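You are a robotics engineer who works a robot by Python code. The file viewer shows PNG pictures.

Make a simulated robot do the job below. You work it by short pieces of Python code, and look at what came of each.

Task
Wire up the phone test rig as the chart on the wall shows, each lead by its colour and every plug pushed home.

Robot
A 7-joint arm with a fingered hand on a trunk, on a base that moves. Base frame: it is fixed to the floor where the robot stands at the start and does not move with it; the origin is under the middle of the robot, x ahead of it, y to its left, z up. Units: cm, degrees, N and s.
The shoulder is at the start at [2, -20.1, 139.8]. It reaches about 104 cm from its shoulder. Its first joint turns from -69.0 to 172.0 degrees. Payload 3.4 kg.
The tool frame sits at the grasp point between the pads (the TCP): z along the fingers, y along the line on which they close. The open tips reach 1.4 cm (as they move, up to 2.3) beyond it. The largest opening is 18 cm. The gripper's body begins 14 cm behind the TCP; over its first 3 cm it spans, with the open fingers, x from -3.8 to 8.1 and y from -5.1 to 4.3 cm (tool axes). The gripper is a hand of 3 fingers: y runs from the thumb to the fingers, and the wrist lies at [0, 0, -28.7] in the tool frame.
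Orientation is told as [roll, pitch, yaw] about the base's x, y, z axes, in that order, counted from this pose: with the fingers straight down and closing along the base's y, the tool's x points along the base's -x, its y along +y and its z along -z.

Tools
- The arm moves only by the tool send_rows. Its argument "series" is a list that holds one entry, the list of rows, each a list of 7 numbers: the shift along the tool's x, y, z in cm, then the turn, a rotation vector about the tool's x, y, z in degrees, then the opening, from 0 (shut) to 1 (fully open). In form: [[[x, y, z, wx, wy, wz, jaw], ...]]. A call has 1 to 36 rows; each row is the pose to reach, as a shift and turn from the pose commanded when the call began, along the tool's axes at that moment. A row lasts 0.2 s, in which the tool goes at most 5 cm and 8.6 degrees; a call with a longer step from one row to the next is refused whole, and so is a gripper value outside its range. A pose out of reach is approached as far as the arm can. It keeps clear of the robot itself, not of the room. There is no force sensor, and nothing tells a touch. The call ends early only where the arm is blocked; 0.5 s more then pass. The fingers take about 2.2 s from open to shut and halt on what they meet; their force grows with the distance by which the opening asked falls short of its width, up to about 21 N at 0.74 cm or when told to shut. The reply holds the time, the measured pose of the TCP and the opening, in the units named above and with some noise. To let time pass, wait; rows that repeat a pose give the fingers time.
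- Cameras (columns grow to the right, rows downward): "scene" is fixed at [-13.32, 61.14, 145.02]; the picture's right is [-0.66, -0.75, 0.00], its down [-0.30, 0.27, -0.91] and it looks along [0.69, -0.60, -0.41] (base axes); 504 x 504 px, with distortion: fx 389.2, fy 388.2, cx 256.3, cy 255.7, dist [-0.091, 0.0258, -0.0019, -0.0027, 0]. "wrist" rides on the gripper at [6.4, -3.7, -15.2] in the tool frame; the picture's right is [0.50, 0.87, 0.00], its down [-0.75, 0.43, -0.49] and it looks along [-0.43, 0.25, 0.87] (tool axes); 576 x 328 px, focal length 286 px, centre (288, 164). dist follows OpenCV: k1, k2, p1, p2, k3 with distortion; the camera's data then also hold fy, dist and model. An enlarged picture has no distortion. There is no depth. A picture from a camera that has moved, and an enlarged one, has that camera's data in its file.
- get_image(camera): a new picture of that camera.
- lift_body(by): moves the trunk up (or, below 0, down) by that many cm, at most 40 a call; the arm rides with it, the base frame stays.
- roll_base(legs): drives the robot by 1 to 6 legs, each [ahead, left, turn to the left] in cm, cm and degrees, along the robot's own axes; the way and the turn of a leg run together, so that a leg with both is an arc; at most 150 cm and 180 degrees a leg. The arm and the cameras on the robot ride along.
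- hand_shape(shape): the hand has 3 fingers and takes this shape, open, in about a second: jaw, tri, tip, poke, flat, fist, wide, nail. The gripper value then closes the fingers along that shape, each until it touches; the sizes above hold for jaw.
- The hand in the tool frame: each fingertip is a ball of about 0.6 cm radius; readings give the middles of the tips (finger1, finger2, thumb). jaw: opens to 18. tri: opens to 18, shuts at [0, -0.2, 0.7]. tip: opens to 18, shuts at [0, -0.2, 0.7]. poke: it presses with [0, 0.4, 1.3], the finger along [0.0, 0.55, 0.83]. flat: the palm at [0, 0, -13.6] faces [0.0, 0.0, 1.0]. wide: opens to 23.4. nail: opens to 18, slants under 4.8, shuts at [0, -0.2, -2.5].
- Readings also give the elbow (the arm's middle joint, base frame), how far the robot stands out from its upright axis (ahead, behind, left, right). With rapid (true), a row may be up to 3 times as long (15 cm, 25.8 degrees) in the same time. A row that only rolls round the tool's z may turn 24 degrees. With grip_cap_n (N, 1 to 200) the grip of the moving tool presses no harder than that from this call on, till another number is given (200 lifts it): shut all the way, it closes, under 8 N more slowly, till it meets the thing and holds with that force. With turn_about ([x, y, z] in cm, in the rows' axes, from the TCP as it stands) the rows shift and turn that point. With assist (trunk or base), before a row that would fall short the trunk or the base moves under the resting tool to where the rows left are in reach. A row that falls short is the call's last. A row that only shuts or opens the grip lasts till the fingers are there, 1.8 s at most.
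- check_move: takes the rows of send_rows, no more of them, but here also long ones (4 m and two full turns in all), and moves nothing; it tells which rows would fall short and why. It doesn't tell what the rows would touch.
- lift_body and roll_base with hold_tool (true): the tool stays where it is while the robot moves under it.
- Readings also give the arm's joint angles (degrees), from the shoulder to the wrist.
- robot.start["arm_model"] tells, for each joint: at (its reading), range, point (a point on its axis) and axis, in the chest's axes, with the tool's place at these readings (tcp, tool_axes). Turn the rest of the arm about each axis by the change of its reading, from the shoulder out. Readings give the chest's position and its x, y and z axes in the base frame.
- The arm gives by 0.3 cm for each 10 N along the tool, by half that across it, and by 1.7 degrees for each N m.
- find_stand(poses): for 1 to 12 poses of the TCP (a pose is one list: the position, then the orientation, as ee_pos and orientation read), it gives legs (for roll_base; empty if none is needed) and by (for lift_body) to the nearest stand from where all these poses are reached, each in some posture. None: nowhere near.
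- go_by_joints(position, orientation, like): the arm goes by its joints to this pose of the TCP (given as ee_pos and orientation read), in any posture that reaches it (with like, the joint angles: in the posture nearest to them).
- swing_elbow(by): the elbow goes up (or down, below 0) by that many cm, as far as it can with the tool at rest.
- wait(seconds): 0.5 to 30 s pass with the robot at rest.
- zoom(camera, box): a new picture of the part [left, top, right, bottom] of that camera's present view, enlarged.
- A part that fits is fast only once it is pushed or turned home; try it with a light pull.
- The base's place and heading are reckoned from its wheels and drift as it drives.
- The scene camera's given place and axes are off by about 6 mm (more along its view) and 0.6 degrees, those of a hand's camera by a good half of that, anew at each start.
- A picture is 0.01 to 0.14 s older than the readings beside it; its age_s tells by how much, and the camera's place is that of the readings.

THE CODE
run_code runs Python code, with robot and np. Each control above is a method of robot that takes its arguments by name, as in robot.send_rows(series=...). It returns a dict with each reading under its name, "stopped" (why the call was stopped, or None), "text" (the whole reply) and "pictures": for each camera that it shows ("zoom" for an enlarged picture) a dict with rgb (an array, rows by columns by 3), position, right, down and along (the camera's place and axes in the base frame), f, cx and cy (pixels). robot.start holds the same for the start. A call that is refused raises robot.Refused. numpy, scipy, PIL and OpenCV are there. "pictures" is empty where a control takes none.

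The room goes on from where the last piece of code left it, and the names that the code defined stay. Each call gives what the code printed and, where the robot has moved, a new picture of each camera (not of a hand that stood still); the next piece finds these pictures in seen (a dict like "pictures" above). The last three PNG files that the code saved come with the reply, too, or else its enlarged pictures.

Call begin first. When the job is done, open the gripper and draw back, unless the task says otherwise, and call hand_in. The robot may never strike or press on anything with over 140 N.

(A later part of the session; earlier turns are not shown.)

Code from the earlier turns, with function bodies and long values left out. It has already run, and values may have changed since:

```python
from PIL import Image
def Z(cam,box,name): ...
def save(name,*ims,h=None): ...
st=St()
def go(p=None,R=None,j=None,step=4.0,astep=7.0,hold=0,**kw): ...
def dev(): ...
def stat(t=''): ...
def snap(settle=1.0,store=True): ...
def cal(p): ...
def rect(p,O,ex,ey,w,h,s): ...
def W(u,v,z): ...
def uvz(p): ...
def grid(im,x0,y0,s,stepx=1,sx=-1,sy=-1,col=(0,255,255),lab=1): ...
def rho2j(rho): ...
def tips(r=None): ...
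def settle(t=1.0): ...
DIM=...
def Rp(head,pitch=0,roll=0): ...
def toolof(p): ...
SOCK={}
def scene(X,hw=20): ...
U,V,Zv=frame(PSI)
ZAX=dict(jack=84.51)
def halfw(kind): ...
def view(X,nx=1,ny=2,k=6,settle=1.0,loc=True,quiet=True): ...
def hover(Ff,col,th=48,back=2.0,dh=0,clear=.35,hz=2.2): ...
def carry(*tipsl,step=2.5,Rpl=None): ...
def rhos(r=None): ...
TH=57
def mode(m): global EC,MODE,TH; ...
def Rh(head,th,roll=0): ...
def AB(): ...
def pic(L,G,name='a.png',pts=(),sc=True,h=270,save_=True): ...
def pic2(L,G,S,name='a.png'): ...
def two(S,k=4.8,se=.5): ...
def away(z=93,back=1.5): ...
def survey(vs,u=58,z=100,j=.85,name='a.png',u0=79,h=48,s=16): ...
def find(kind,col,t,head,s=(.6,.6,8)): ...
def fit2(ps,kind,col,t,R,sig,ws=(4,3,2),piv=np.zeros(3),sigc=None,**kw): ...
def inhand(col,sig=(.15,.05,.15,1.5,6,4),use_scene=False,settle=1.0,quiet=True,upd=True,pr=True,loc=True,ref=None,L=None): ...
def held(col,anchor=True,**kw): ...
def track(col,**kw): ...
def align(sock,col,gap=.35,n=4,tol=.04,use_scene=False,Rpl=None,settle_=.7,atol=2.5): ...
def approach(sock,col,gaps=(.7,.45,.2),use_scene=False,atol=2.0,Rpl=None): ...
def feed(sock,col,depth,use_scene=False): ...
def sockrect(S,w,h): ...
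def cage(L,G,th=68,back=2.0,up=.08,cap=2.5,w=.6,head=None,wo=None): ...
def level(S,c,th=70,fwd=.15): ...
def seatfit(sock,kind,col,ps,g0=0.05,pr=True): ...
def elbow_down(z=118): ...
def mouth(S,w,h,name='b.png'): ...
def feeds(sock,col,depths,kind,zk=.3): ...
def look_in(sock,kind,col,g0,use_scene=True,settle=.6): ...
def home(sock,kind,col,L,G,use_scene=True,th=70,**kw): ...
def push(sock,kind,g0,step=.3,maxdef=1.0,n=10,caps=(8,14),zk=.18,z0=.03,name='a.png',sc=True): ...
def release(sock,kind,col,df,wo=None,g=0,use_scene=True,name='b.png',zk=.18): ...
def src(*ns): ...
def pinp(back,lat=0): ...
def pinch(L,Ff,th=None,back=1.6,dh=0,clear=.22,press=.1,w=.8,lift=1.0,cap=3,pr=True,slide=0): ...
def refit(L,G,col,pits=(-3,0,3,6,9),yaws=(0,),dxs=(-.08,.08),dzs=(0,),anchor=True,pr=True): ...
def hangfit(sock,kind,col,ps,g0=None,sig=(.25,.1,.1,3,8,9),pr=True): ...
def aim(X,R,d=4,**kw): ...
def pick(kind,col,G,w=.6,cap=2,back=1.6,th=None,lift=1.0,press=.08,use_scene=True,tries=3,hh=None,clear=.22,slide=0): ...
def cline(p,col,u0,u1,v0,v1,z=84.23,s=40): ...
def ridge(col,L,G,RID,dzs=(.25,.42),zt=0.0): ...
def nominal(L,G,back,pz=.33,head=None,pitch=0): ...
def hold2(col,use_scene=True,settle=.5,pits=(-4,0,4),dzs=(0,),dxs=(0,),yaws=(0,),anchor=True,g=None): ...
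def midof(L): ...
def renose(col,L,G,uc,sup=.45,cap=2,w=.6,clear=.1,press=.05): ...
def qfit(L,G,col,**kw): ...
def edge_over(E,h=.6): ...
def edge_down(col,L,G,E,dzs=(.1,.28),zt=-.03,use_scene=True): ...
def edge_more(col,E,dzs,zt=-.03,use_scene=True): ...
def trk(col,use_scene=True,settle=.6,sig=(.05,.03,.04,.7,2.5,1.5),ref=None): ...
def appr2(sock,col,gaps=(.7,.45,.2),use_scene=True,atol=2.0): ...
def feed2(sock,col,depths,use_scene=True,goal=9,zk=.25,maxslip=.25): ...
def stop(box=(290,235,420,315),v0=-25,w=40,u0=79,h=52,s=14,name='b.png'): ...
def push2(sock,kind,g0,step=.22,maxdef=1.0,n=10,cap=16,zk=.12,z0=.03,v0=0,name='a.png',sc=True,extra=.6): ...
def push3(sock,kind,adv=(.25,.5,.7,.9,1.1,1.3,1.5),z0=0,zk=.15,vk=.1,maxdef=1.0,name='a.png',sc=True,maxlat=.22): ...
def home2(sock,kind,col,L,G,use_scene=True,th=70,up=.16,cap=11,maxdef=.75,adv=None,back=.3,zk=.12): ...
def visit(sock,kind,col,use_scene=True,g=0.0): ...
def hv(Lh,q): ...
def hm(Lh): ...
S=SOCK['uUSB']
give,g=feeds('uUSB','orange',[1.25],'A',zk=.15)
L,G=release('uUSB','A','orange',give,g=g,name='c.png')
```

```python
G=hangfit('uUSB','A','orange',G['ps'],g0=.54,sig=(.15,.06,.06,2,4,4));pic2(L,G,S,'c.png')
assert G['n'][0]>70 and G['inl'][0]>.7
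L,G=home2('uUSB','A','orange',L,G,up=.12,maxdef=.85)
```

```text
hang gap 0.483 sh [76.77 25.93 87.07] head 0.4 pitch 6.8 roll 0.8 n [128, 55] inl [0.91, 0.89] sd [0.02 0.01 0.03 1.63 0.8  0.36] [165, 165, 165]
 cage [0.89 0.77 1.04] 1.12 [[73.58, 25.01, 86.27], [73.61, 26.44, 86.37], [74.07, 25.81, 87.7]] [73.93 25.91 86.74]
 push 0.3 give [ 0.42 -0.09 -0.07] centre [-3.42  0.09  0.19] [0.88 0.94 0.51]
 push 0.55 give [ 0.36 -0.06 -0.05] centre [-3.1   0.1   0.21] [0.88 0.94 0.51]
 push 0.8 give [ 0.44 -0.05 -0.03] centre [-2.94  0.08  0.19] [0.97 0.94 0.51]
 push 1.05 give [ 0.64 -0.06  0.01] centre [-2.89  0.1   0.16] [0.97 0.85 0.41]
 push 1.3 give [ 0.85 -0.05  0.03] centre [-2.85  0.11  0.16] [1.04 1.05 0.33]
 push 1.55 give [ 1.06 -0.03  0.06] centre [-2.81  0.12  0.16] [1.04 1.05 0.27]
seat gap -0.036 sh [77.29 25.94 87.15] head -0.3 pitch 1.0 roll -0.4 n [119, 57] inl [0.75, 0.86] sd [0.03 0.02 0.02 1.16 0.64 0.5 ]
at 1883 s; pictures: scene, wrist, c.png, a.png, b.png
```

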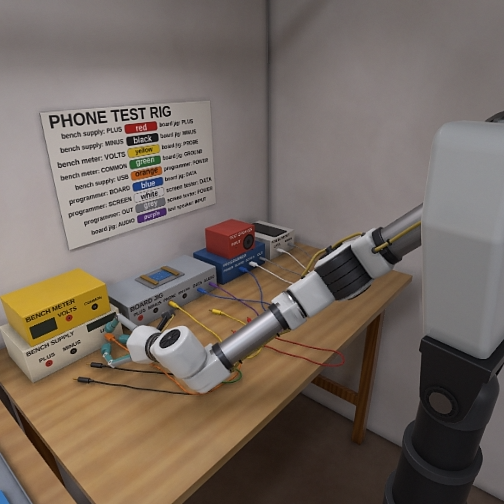

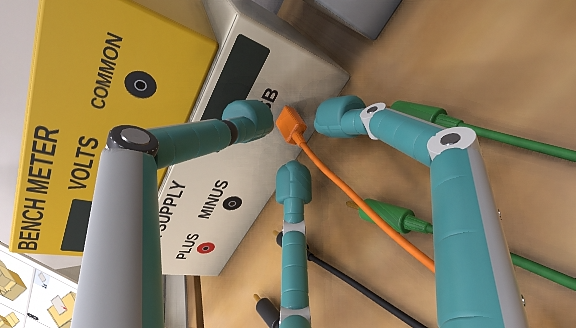

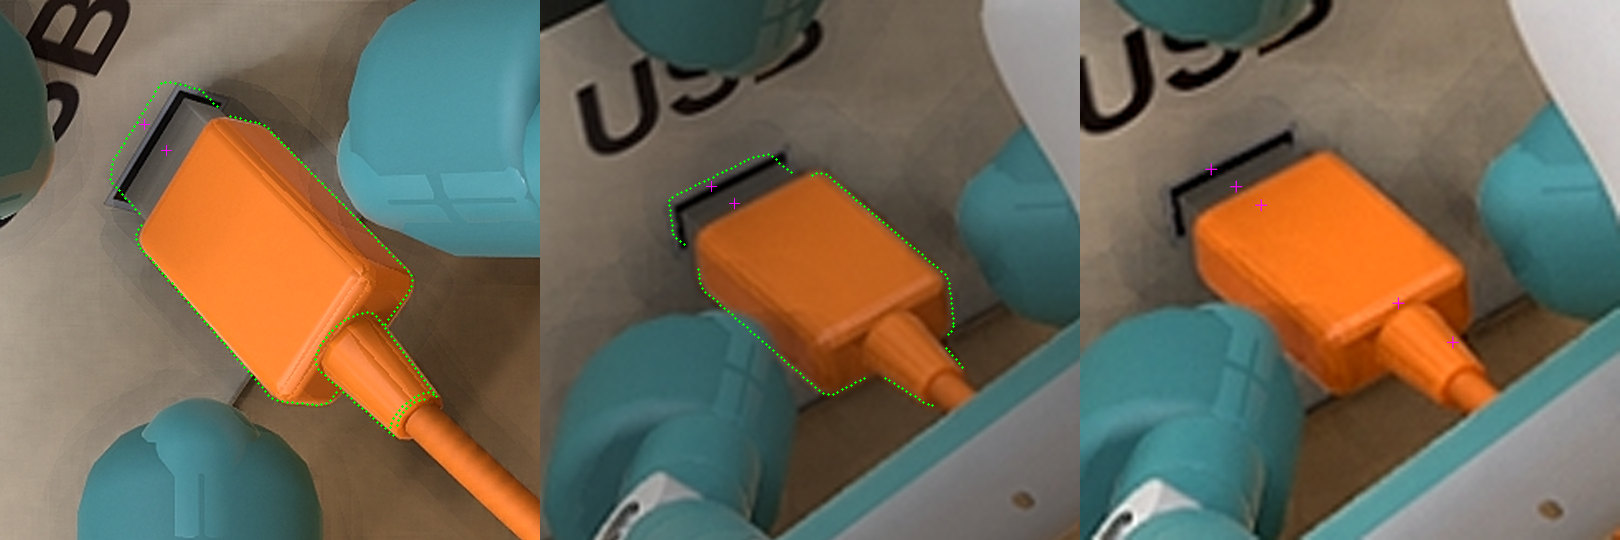

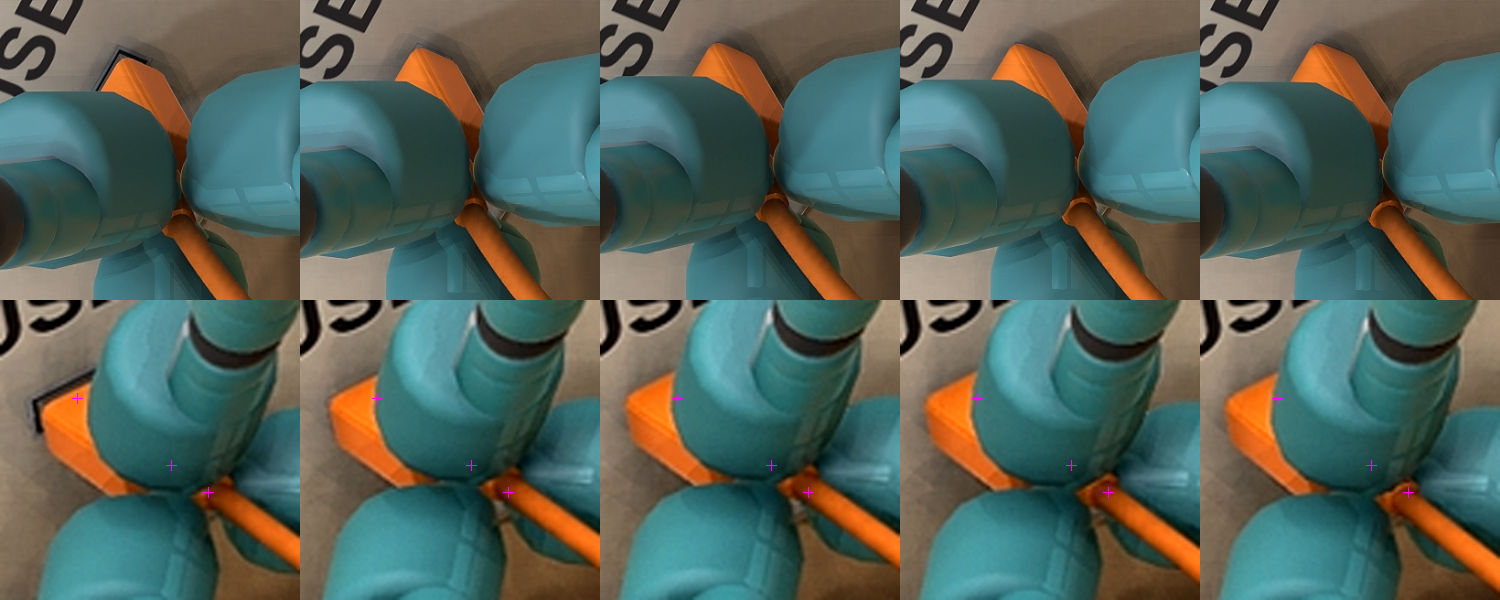

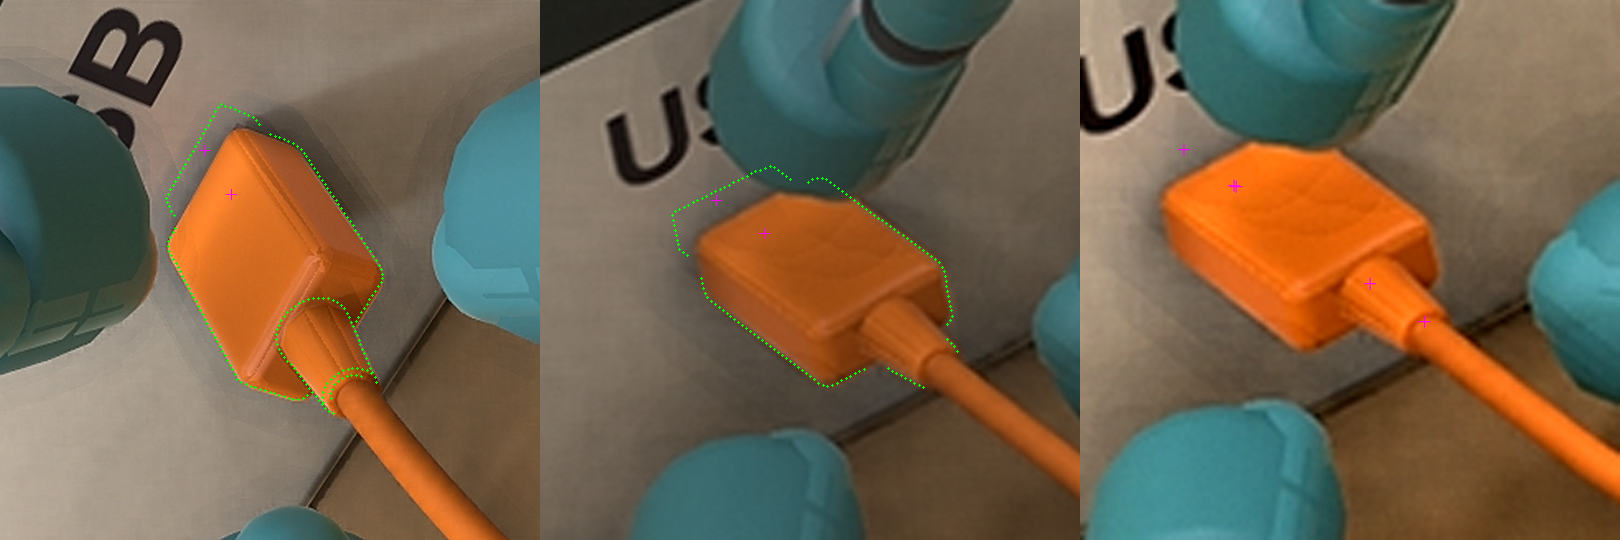

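```python
away();P=survey([24,8,-10],u=55,z=104,j=.9,s=17,h=46)
```

```text
at 1894 s; pictures: scene, wrist, a.png
```

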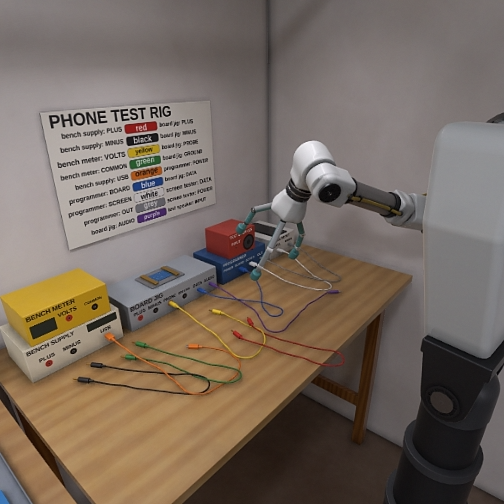

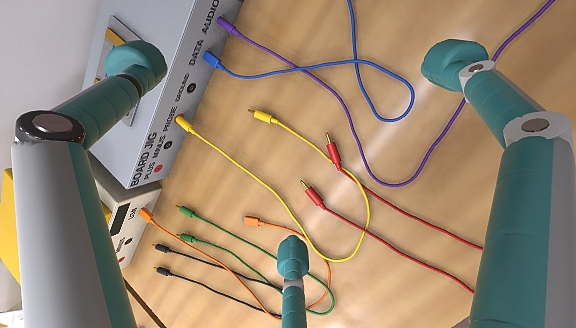

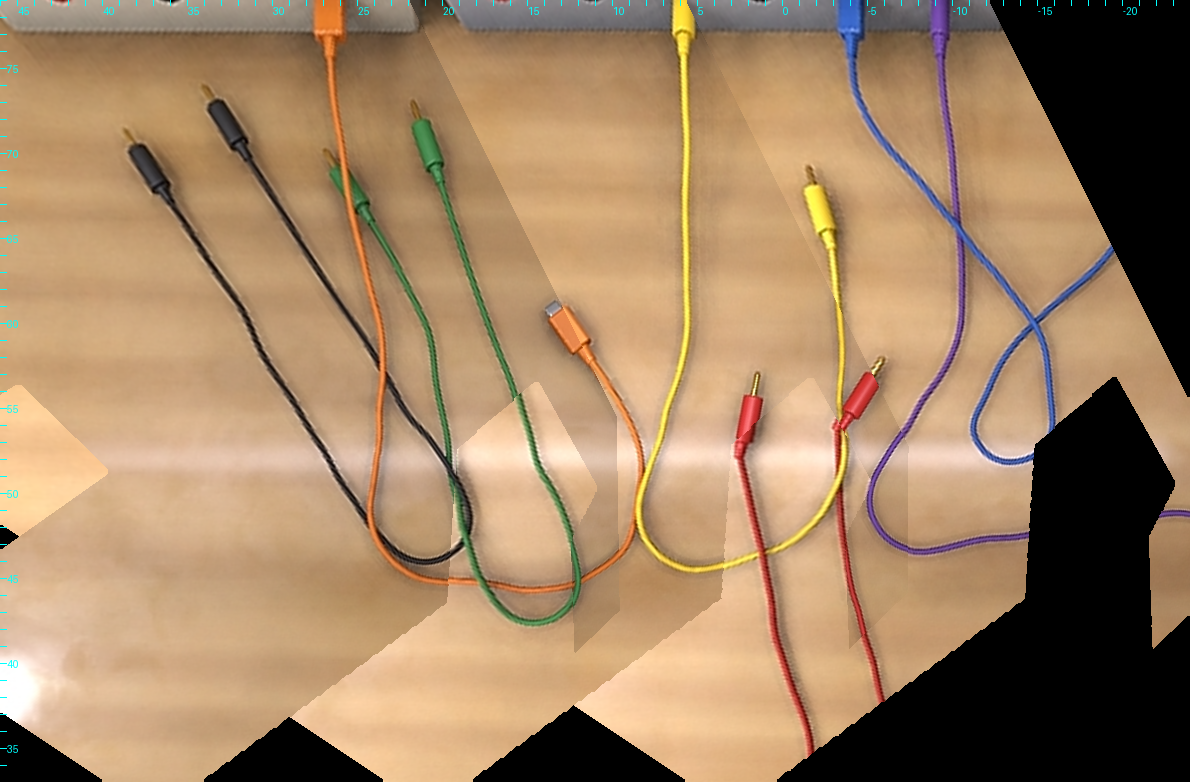

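```python
go(W(58,11,95),Rh(25,52),j=.15,step=3,astep=5);stat()
L,G=hover(dict(kind='C',t=W(60.6,13.4,ZAX['C']),R=Rp(38)),'orange',th=TH,back=1.8);stat()
im0=pic(L,G,sc=False,save_=False)
if G['n'][0]>80 and G['inl'][0]>.7:
    pinch(L,G,back=1.8,press=.12,w=.9,cap=4)
    L,G,ok=held('orange',use_scene=True,settle=.5);print(ok)
save('a.png',*im0,*pic(L,G,save_=False))
```

```text
t 1896.5 pos [55.69, 19.58, 94.75] dev [-0.08  0.22 -0.25] [-0.03  0.22  0.2 ] w 2.61 elb [20.32, -24.29, 106.37] q [32.4, 28.0, -71.3, 115.3, 2.7, -60.0, -130.9]
hover sh [60.6  13.29 84.4 ] head 35.2 pitch 0.1 roll 0.0 n [172] inl [0.87] sd [0.02 0.01 0.02 0.91 0.31 0.25]
 t 1899.4 pos [56.54, 20.86, 87.87] dev [-0.14  0.12 -0.21] [-0.15  0.14  0.2 ] w 2.4 elb [19.67, -26.23, 106.83] q [31.8, 31.0, -74.9, 102.3, 4.4, -32.8, -138.2]
 shut t 1908.0 z [84.87 84.84 86.01] [1.21 1.15 1.01] 1.56 dev [-0.04 -0.02 -0.24]
hand sh [60.78 13.28 85.48] head 34.2 pitch 0.5 roll 0.4 n [112, 58] inl [0.8, 0.98] tip [61.33 13.65 85.49] pinch [-1.85  0.    0.54] dtip [ 0.08 -0.07  0.13] drot [ 0.5 -0.5 -1.3]
True
at 1913 s; pictures: scene, wrist, a.png
```

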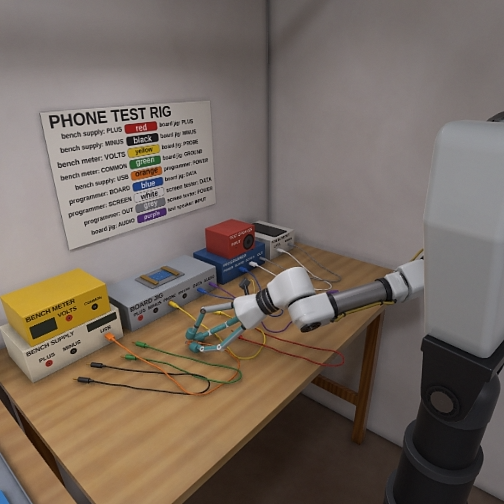

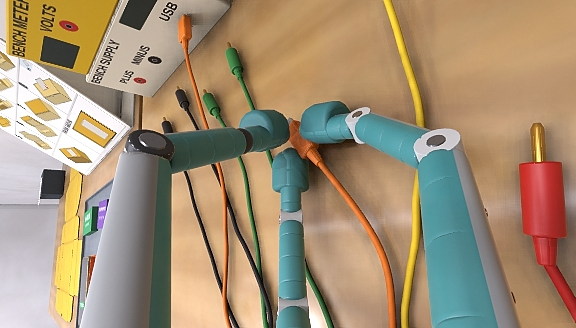

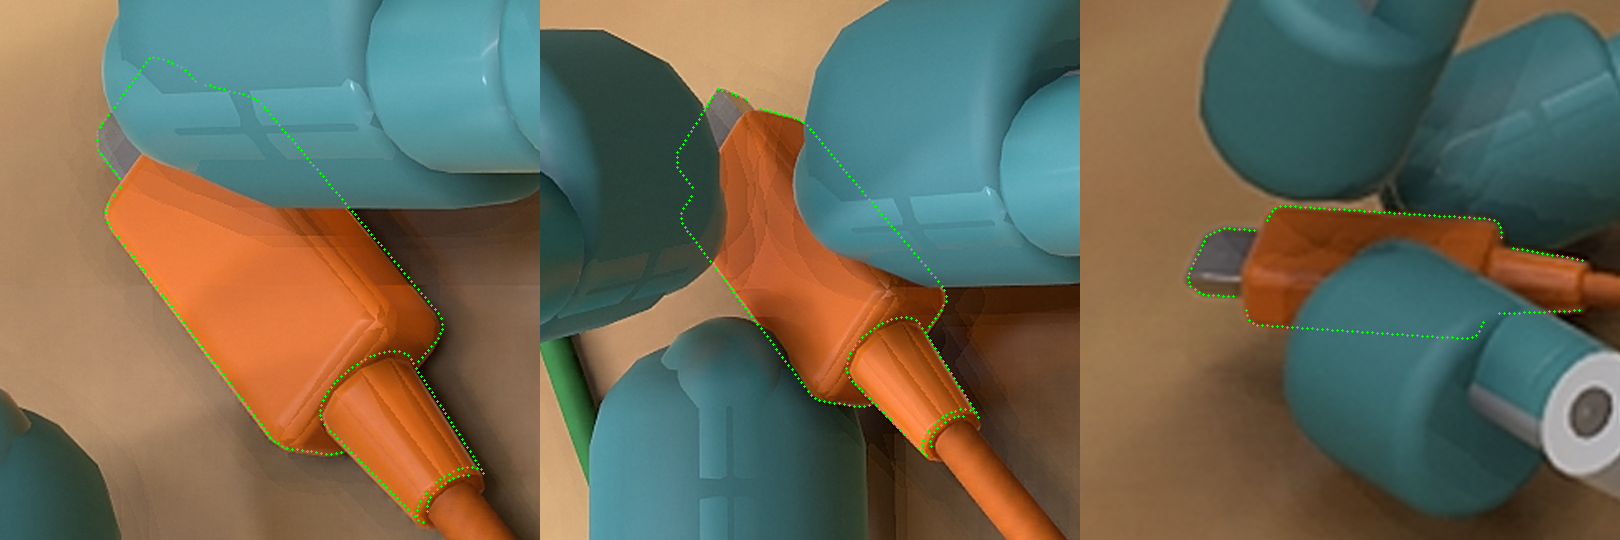

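```python
import inspect
print(DIM);print(ZAX);print({k:uvz(v) for k,v in SOCK.items()});print(U,V,TH)
a=robot.get_image(camera='scene')['pictures']['scene'];b=robot.get_image(camera='wrist')['pictures']['wrist']
save('a.png',a['rgb'],b['rgb'])
```

```text
{'jack': {'R': 0.494, 'L': 2.665, 'r': 0.17, 'l': 1.31, 'c': 0.16, 'rt': 0.1, 's0': 0.36, 's1': 0.26, 'sl': 0.97}, 'banana': {'R': 0.597, 'L': 2.62, 'r': 0.188, 'l': 1.47, 'c': 0.17, 'rt': 0.1, 's0': 0.35, 's1': 0.245, 'sl': 1.02}, 'barrel': {'R': 0.5, 'L': 2.657, 'r': 0.275, 'l': 0.86, 'c': 0.17, 'rt': 0.165, 's0': 0.355, 's1': 0.26, 'sl': 1.01}, 'A': {'w': 1.585, 't': 0.84, 'L': 2.556, 'pw': 1.2, 'pt': 0.445, 'l': 0.955, 'c': 0.2, 'd': 0.11, 's0': 0.36, 's1': 0.26, 'sl': 1.0}, 'C': {'w': 1.285, 't': 0.73, 'L': 2.53, 'pw': 0.83, 'pt': 0.25, 'l': 0.666, 'c': 0.17, 'd': 0.06, 's0': 0.36, 's1': 0.26, 'sl': 1.0}}
{'jack': 84.51, 'A': 84.46, 'C': 84.4, 'barrel': 84.53, 'banana': 84.62}
{'jPLUS': array([77.25, 15.74, 87.2 ]), 'jMINUS': array([77.25, 10.73, 87.2 ]), 'jPROBE': array([77.25,  5.54, 87.2 ]), 'jGROUND': array([77.25,  0.25, 87.2 ]), 'jDATA': array([77.25, -5.05, 87.19]), 'jAUDIO': array([77.25, -9.85, 87.19]), 'pPOWER': array([ 77.25, -18.56,  87.19]), 'pBOARD': array([ 77.25, -23.88,  87.19]), 'pSCREEN': array([ 77.25, -29.28,  87.19]), 'pOUT': array([ 77.25, -34.58,  87.19]), 'sDATA': array([ 77.25, -44.59,  87.19]), 'sPOWER': array([ 77.25, -51.61,  87.19]), 'INPUT': array([ 77.25, -22.57,  95.21]), 'uUSB': array([77.25, 25.93, 87.17]), 'uMINUS': array([77.25, 34.94, 87.17]), 'uPLUS': array([77.25, 40.95, 87.16]), 'mCOMMON': array([77.25, 27.43, 96.18]), 'mVOLTS': array([77.25, 33.94, 96.18])}
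[0.99 0.15 0.  ] [-0.15  0.99  0.  ] 57
at 1916 s; pictures: a.png
```

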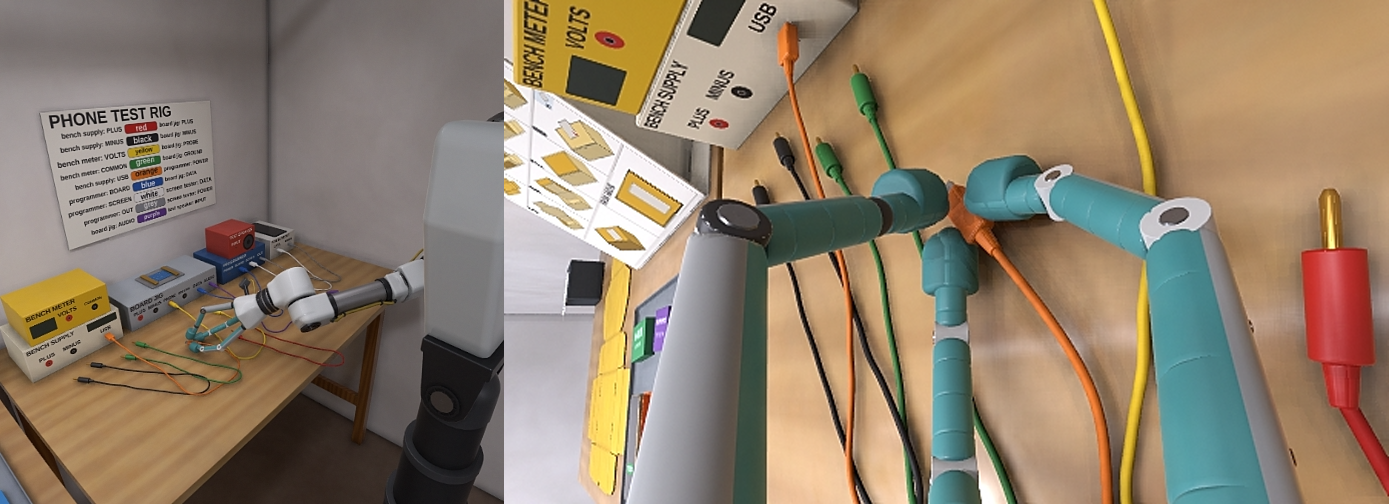

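```python
stat();L,G=hold2('orange',pits=(-4,0,4),dzs=(0,.15));print(tips(),uvz(toolof(L)[0]-st.p));pic(L,G)
print(st.r['fingertips'],MODE)
```

```text
t 1910.3 pos [56.55, 20.76, 86.66] dev [ 0.01  0.22 -0.21] [-0.41 -0.06  0.38] w 1.56 elb [17.9, -24.9, 105.52] q [27.9, 29.1, -71.9, 100.9, 0.2, -33.8, -137.4]
pin [-1.86  0.01  0.54]
   sh [60.78 13.28 85.48] head 34.1 pitch 0.6 roll 1.4 n [110, 61] inl [0.82, 0.95] tip [61.33 13.66 85.49] [1.21 1.15 1.01]
[[59.79 11.47 86.02]
 [58.61 13.35 85.99]
 [59.87 12.88 87.16]] [ 0.07  0.05 -0.21]
[[1.13, 0.43, 0.52], [-1.09, 0.37, 0.64], [0.03, -1.01, 0.64]] side
at 1922 s; pictures: scene, wrist, a.png
```

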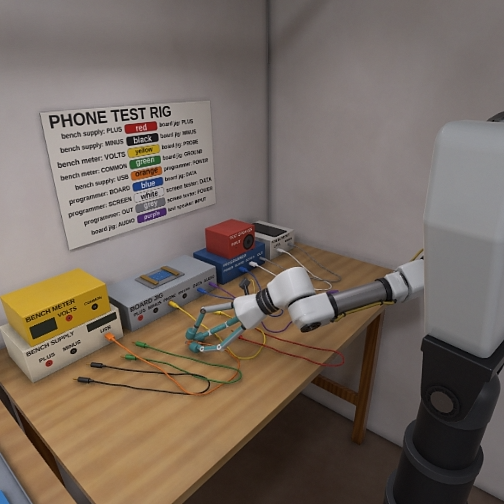

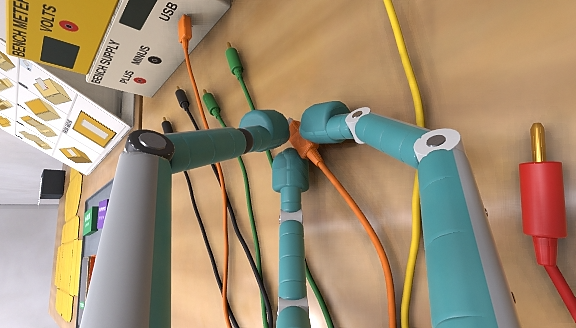

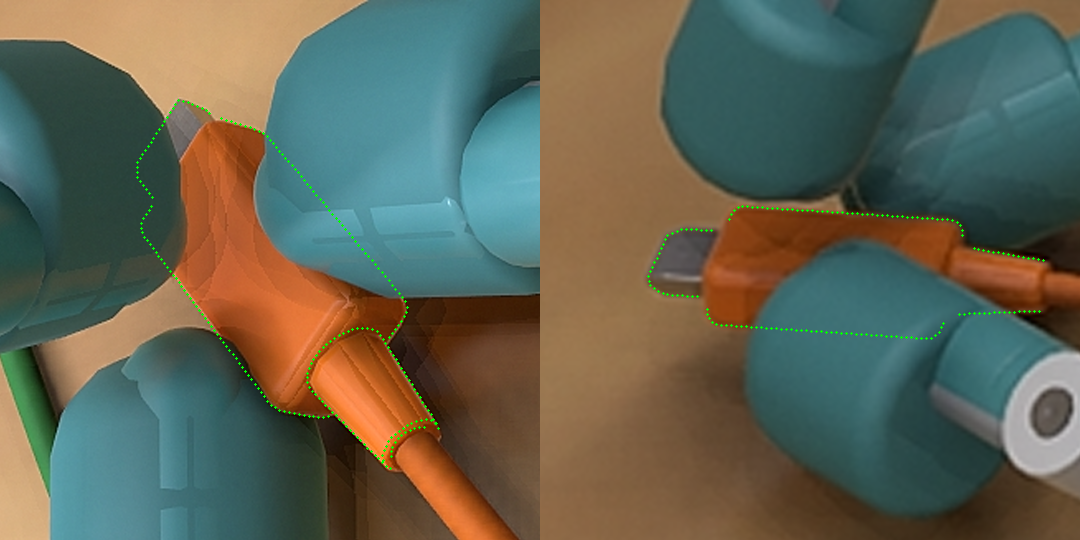

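```python
p0=st.p.copy()
go(p0-[0,0,1.0],step=.4,hold=1,grip_cap_n=3)
for dz in (1.25,1.45):
    go(p0-[0,0,dz],step=.2,hold=1);L,G=hold2('orange',pits=(0,),dzs=(0,-.15));print(tips()[:2],uvz(toolof(L)[0]-st.p),dev())
pic(L,G)
```

```text
pin [-1.8   0.    0.48]
   sh [60.65 13.33 84.39] head 34.8 pitch -0.1 roll 1.7 n [110, 61] inl [0.85, 0.93] tip [61.19 13.71 84.39] [1.16 1.15 1.14]
[[59.77 11.47 84.89]
 [58.54 13.27 84.91]] [-0.02  0.06 -0.08] (array([-0.06,  0.13, -0.05]), array([-0.33,  0.16,  0.28]))
pin [-1.8   0.02  0.32]
   sh [60.63 13.34 84.4 ] head 34.9 pitch -0.3 roll 0.5 n [108, 52] inl [0.83, 0.9] tip [61.18 13.72 84.39] [1.16 1.14 1.14]
[[59.72 11.53 84.55]
 [58.46 13.33 84.65]] [-0.04  0.09 -0.06] (array([-0.12,  0.18, -0.19]), array([-0.33,  0.16,  0.28]))
at 1936 s; pictures: scene, wrist, a.png
```

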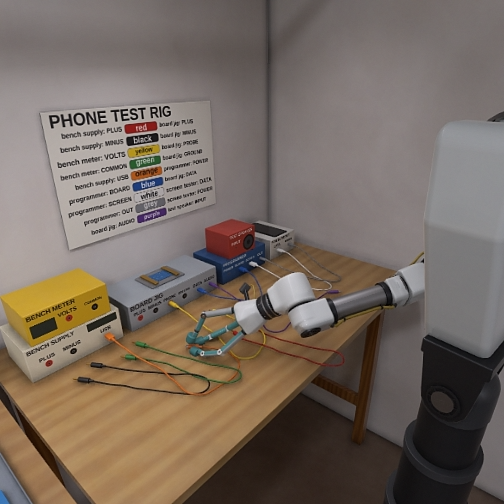

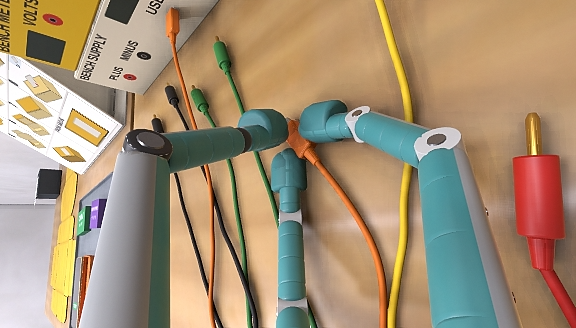

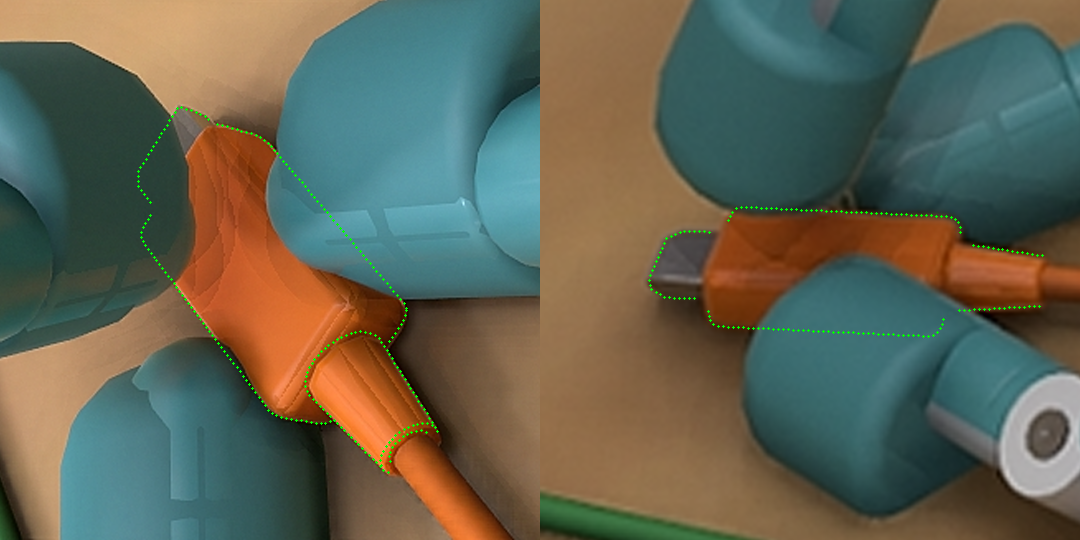

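```python
go(st.p-[0,0,.05],grip_cap_n=5,hold=2);go(st.p+[0,0,1.5],step=.4,hold=1)
L,G=hold2('orange',pits=(-3,0,3),dzs=(0,.1));pic(L,G)
Z('scene',(60,280,330,430),'b.png')
```

```text
pin [-1.86  0.02  0.42]
   sh [60.66 13.42 85.65] head 35.8 pitch 0.3 roll 5.4 n [99, 48] inl [0.91, 1.0] tip [61.2  13.81 85.65] [1.13 1.14 0.78]
at 1947 s; pictures: scene, wrist, a.png, b.png
```

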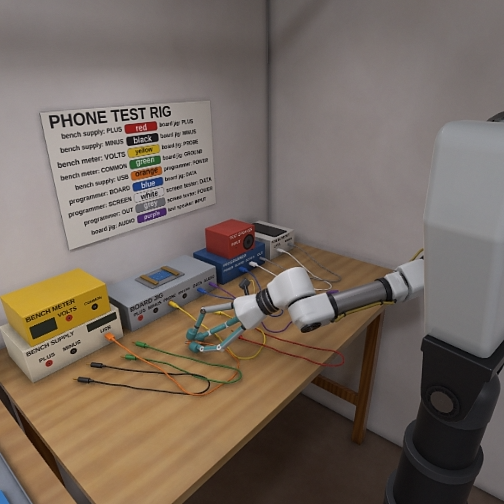

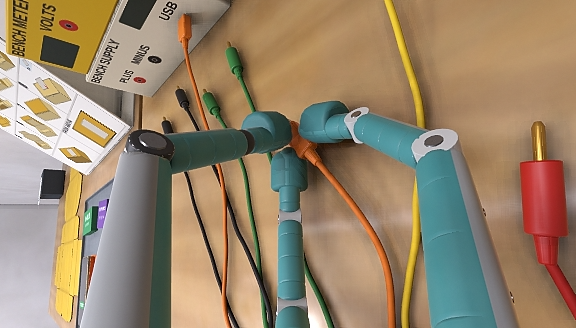

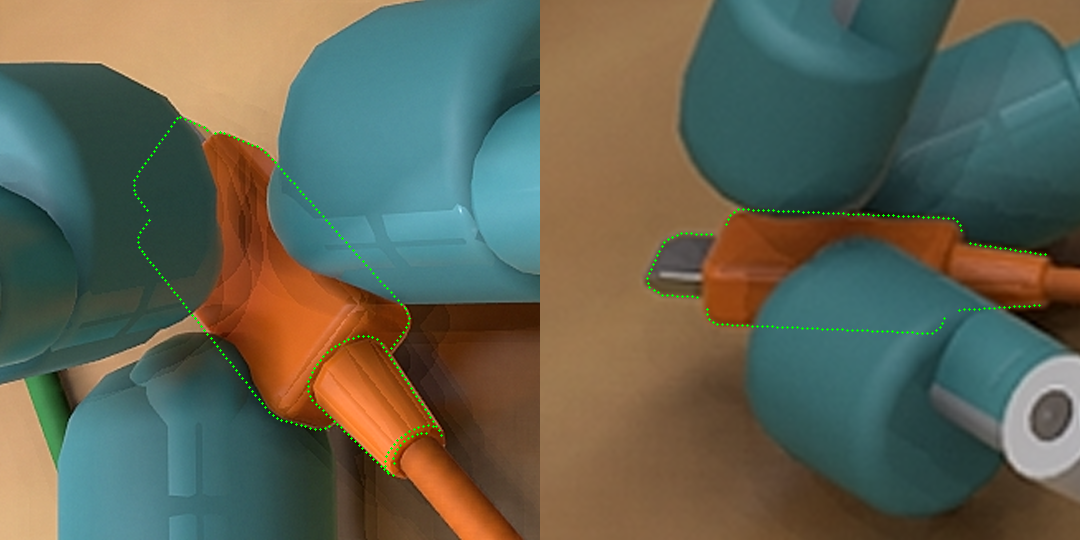

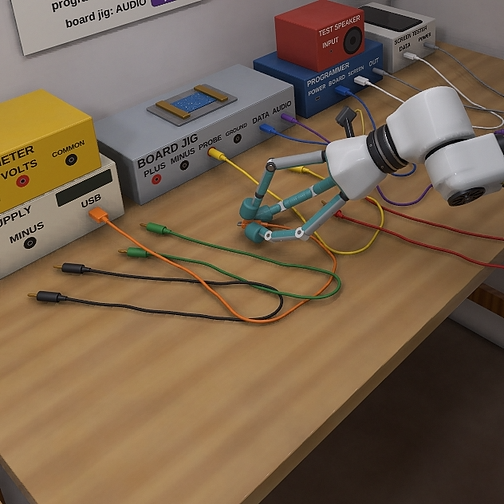

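```python
carry(W(60,11,89),Rpl=Rp(30),step=1.2)
carry(W(59,2,91),Rpl=Rp(10),step=1.2);settle(.5)
Z('scene',(60,250,330,430),'b.png')
carry(W(61,-8,91),Rpl=Rp(-5),step=1.2);settle(.5)
Z('scene',(60,250,330,430),'c.png')
L,G=hold2('orange',pits=(-3,0,5),dzs=(0,.1));pic(L,G);stat()
```

```text
pin [-1.94  0.04  0.66]
   sh [60.56 -7.75 90.81] head -3.6 pitch 6.1 roll -1.3 n [56, 6] inl [0.88, 1.0] tip [61.22 -7.79 90.89] [0.99 1.04 0.66]
 t 1958.1 pos [58.77, 0.92, 91.91] dev [ 0.07  0.03 -0.12] [0.05 0.06 0.14] w 1.39 elb [11.66, -25.81, 102.75] q [15.7, 29.7, -56.9, 111.5, -22.6, -67.7, -117.7]
at 1958 s; pictures: scene, wrist, b.png, c.png, a.png
```

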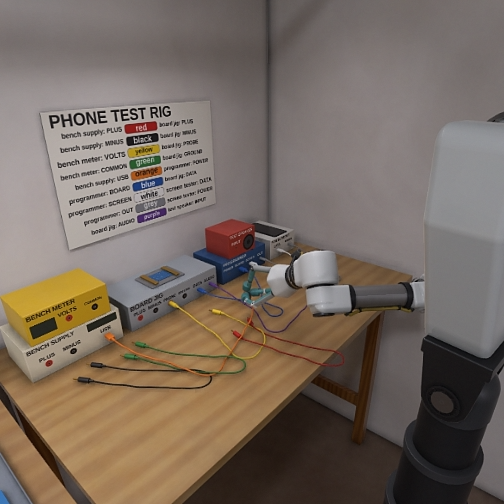

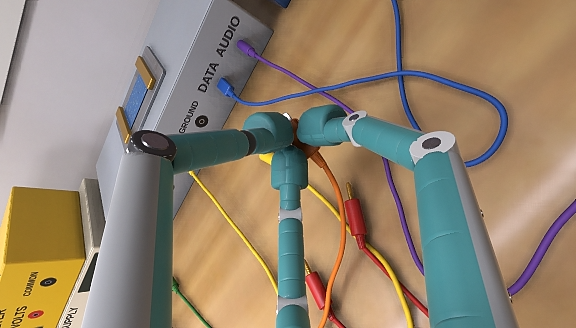

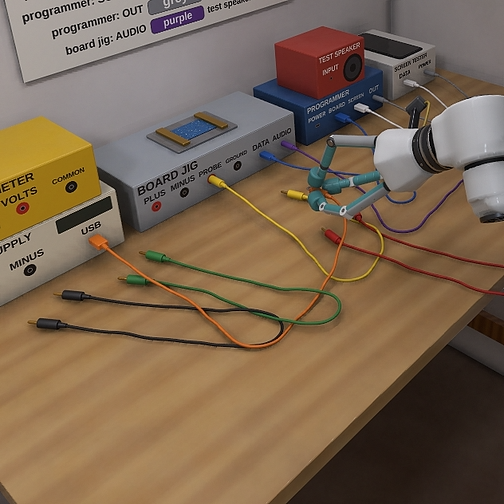

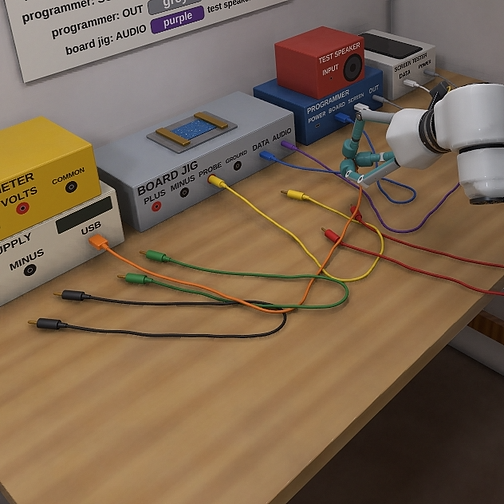

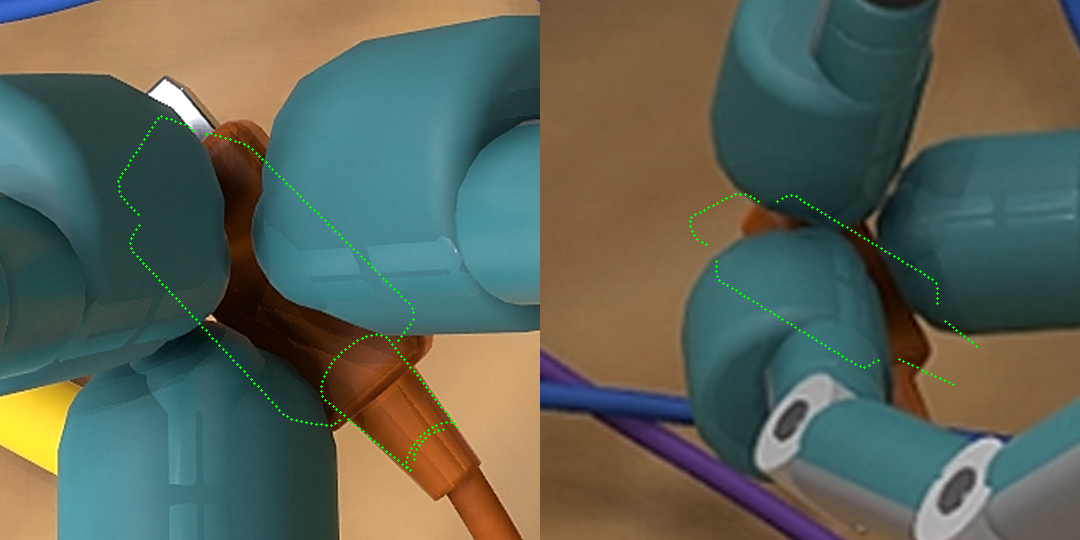

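```python
p=cal(snap(.5,False))
im=rect(p,W(79,10,84.4),-V,-U,45,36,22)
Image.fromarray(grid(im.astype(np.uint8),10,79,22,lab=5)).save('a.png');print(tips(),rhos())
```

```text
[[58.47 -8.66 91.28]
 [58.69 -6.76 91.27]
 [59.1  -7.69 92.14]] [0.99 1.04 0.66]
at 1959 s; pictures: scene, wrist, a.png
```

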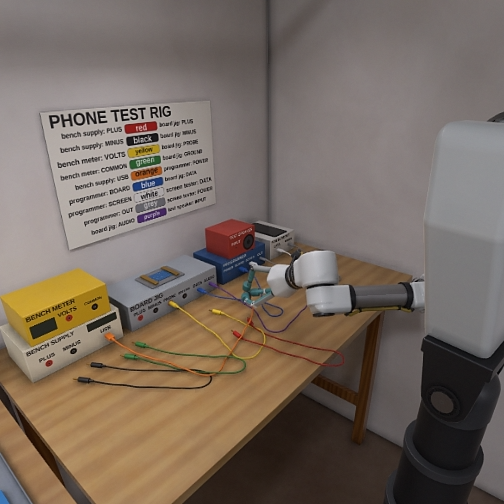

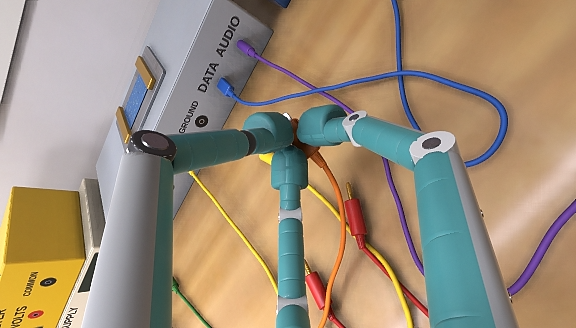

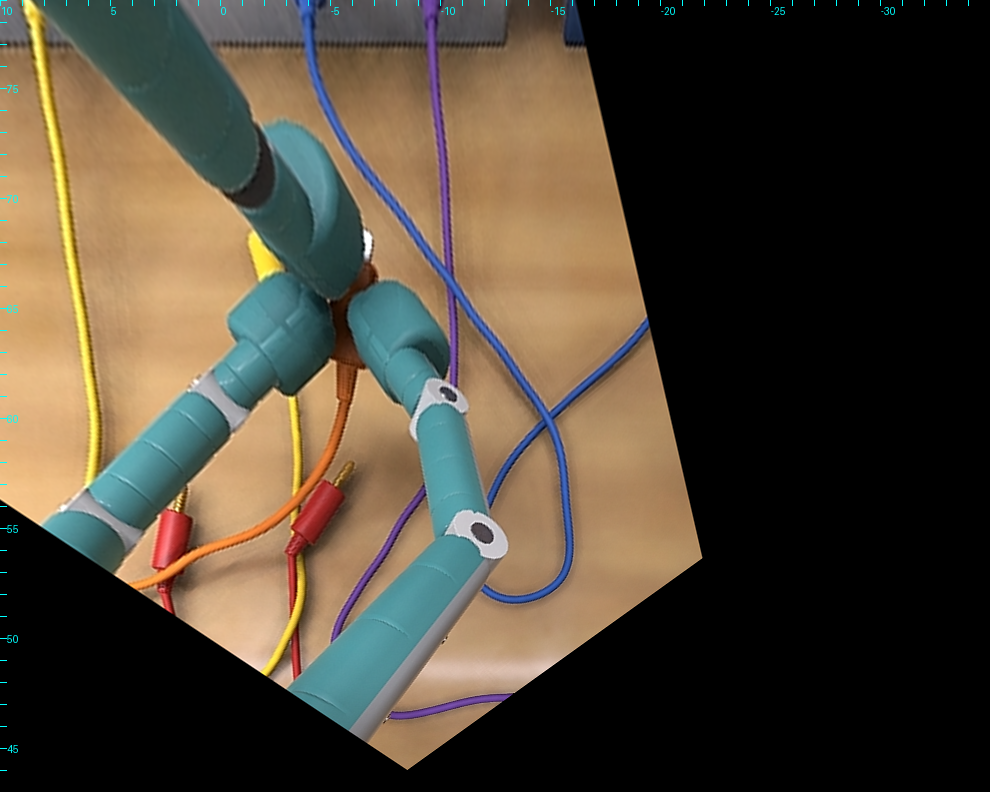

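```python
def pinto(X,R,**kw):
    mid=np.array(st.r['fingertips'])[AB()].mean(0);return go(np.array(X)-R@mid,R,**kw)
R=Rh(-20,57)
pinto(W(62,-10.5,89),R,step=.8,astep=4);pinto(W(65,-14,88),R,step=.7,hold=1);print(rhos())
Z('scene',(60,250,330,430),'b.png')
L=view(st.p,1,1,4.6,settle=.3);save('a.png',L['rgb'])
```

```text
[0.99 1.04 0.66]
Traceback (most recent call last):
  File "code211", line 6, in <module>
    L=view(st.p,1,1,4.6,settle=.3);save('a.png',L['rgb'])
  File "code35", line 8, in view
    b=snap(settle,store=False);q=cal(b)
  File "code9", line 5, in snap
    if settle: st.r=robot.wait(seconds=settle)
                    ~~~~~~~~~~^^^^^^^^^^^^^^^^
Refused: 0.3 is not a number from 0.5 to 30
at 1963 s; pictures: scene, wrist, b.png
```

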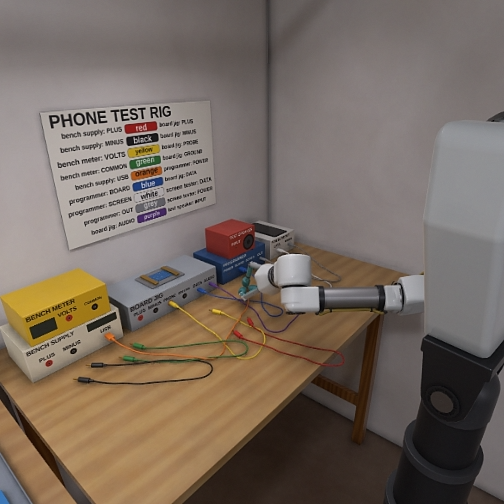

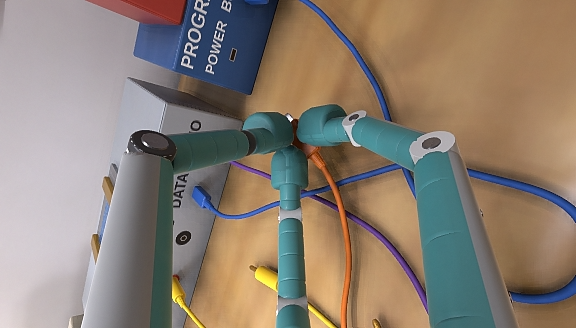

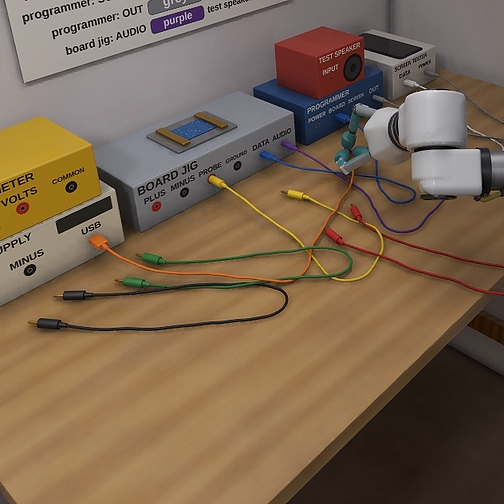

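```python
R=Rh(-12,57)
pinto(W(69.5,-17,87.3),R,step=.7,astep=4);pinto(W(72,-19.5,87.0),R,step=.7,hold=1);print(rhos())
pinto(W(69.3,-17.8,86.3),R,step=.6,hold=1)
L=view(st.p,1,1,4.6,settle=.5);print(uvz(toolof(L)[0]-st.p),tips())
Z('scene',(60,250,330,430),'b.png');save('a.png',L['rgb'],scene(st.p)['rgb'])
```

```text
[0.99 0.9  0.66]
[ 0.06  0.09 -0.18] [[ 69.14 -18.63  85.94]
 [ 69.63 -16.93  86.11]
 [ 69.85 -17.83  86.89]]
at 1970 s; pictures: scene, wrist, b.png, a.png
```

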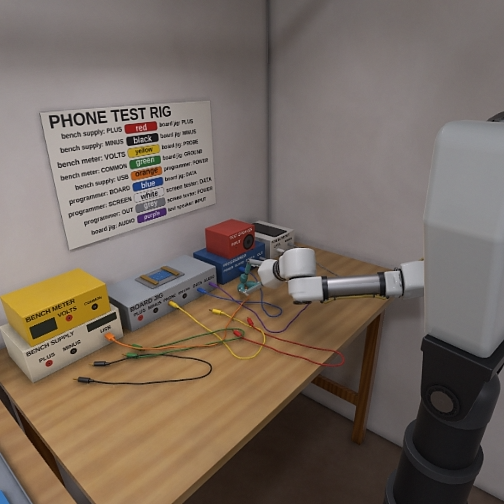

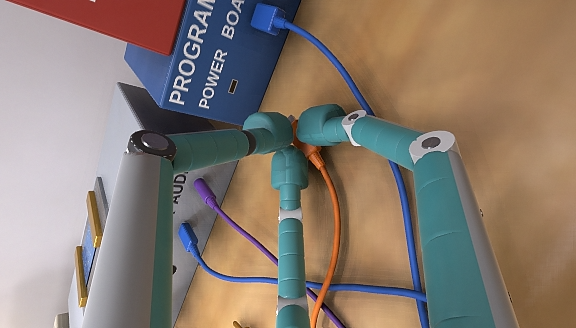

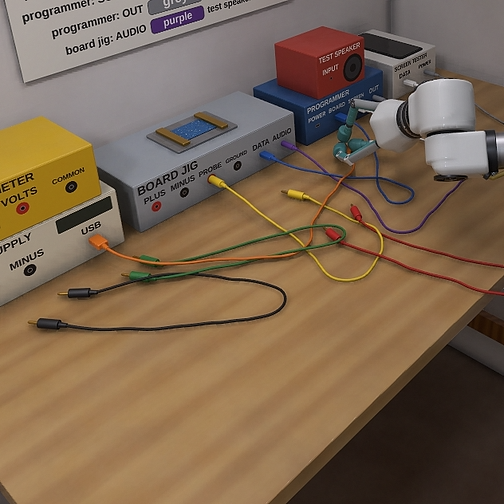

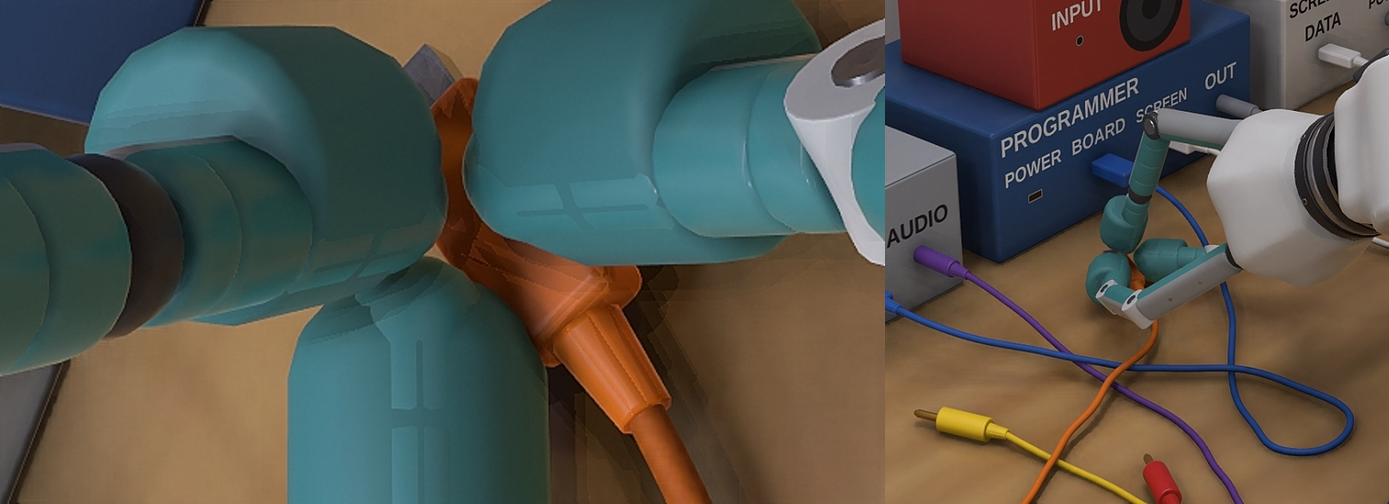

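```python
go(st.p-[0,0,.85],step=.3,hold=1);print(tips())
go(j=rho2j((halfw('C')+1.0)/.866),hold=2);go(st.p+[0,0,2.3],step=1)
L,G=find('C','orange',W(71.2,-18,84.4),-10,s=(.7,.6,10));pic(L,G)
```

```text
[[ 69.17 -18.5   85.33]
 [ 69.6  -16.83  85.38]
 [ 69.74 -17.73  86.17]]
find sh [ 71.72 -18.83  84.4 ] head -2.9 pitch -0.0 roll -0.0 n [11, 11] inl [1.0, 0.64]
at 1975 s; pictures: scene, wrist, a.png
```

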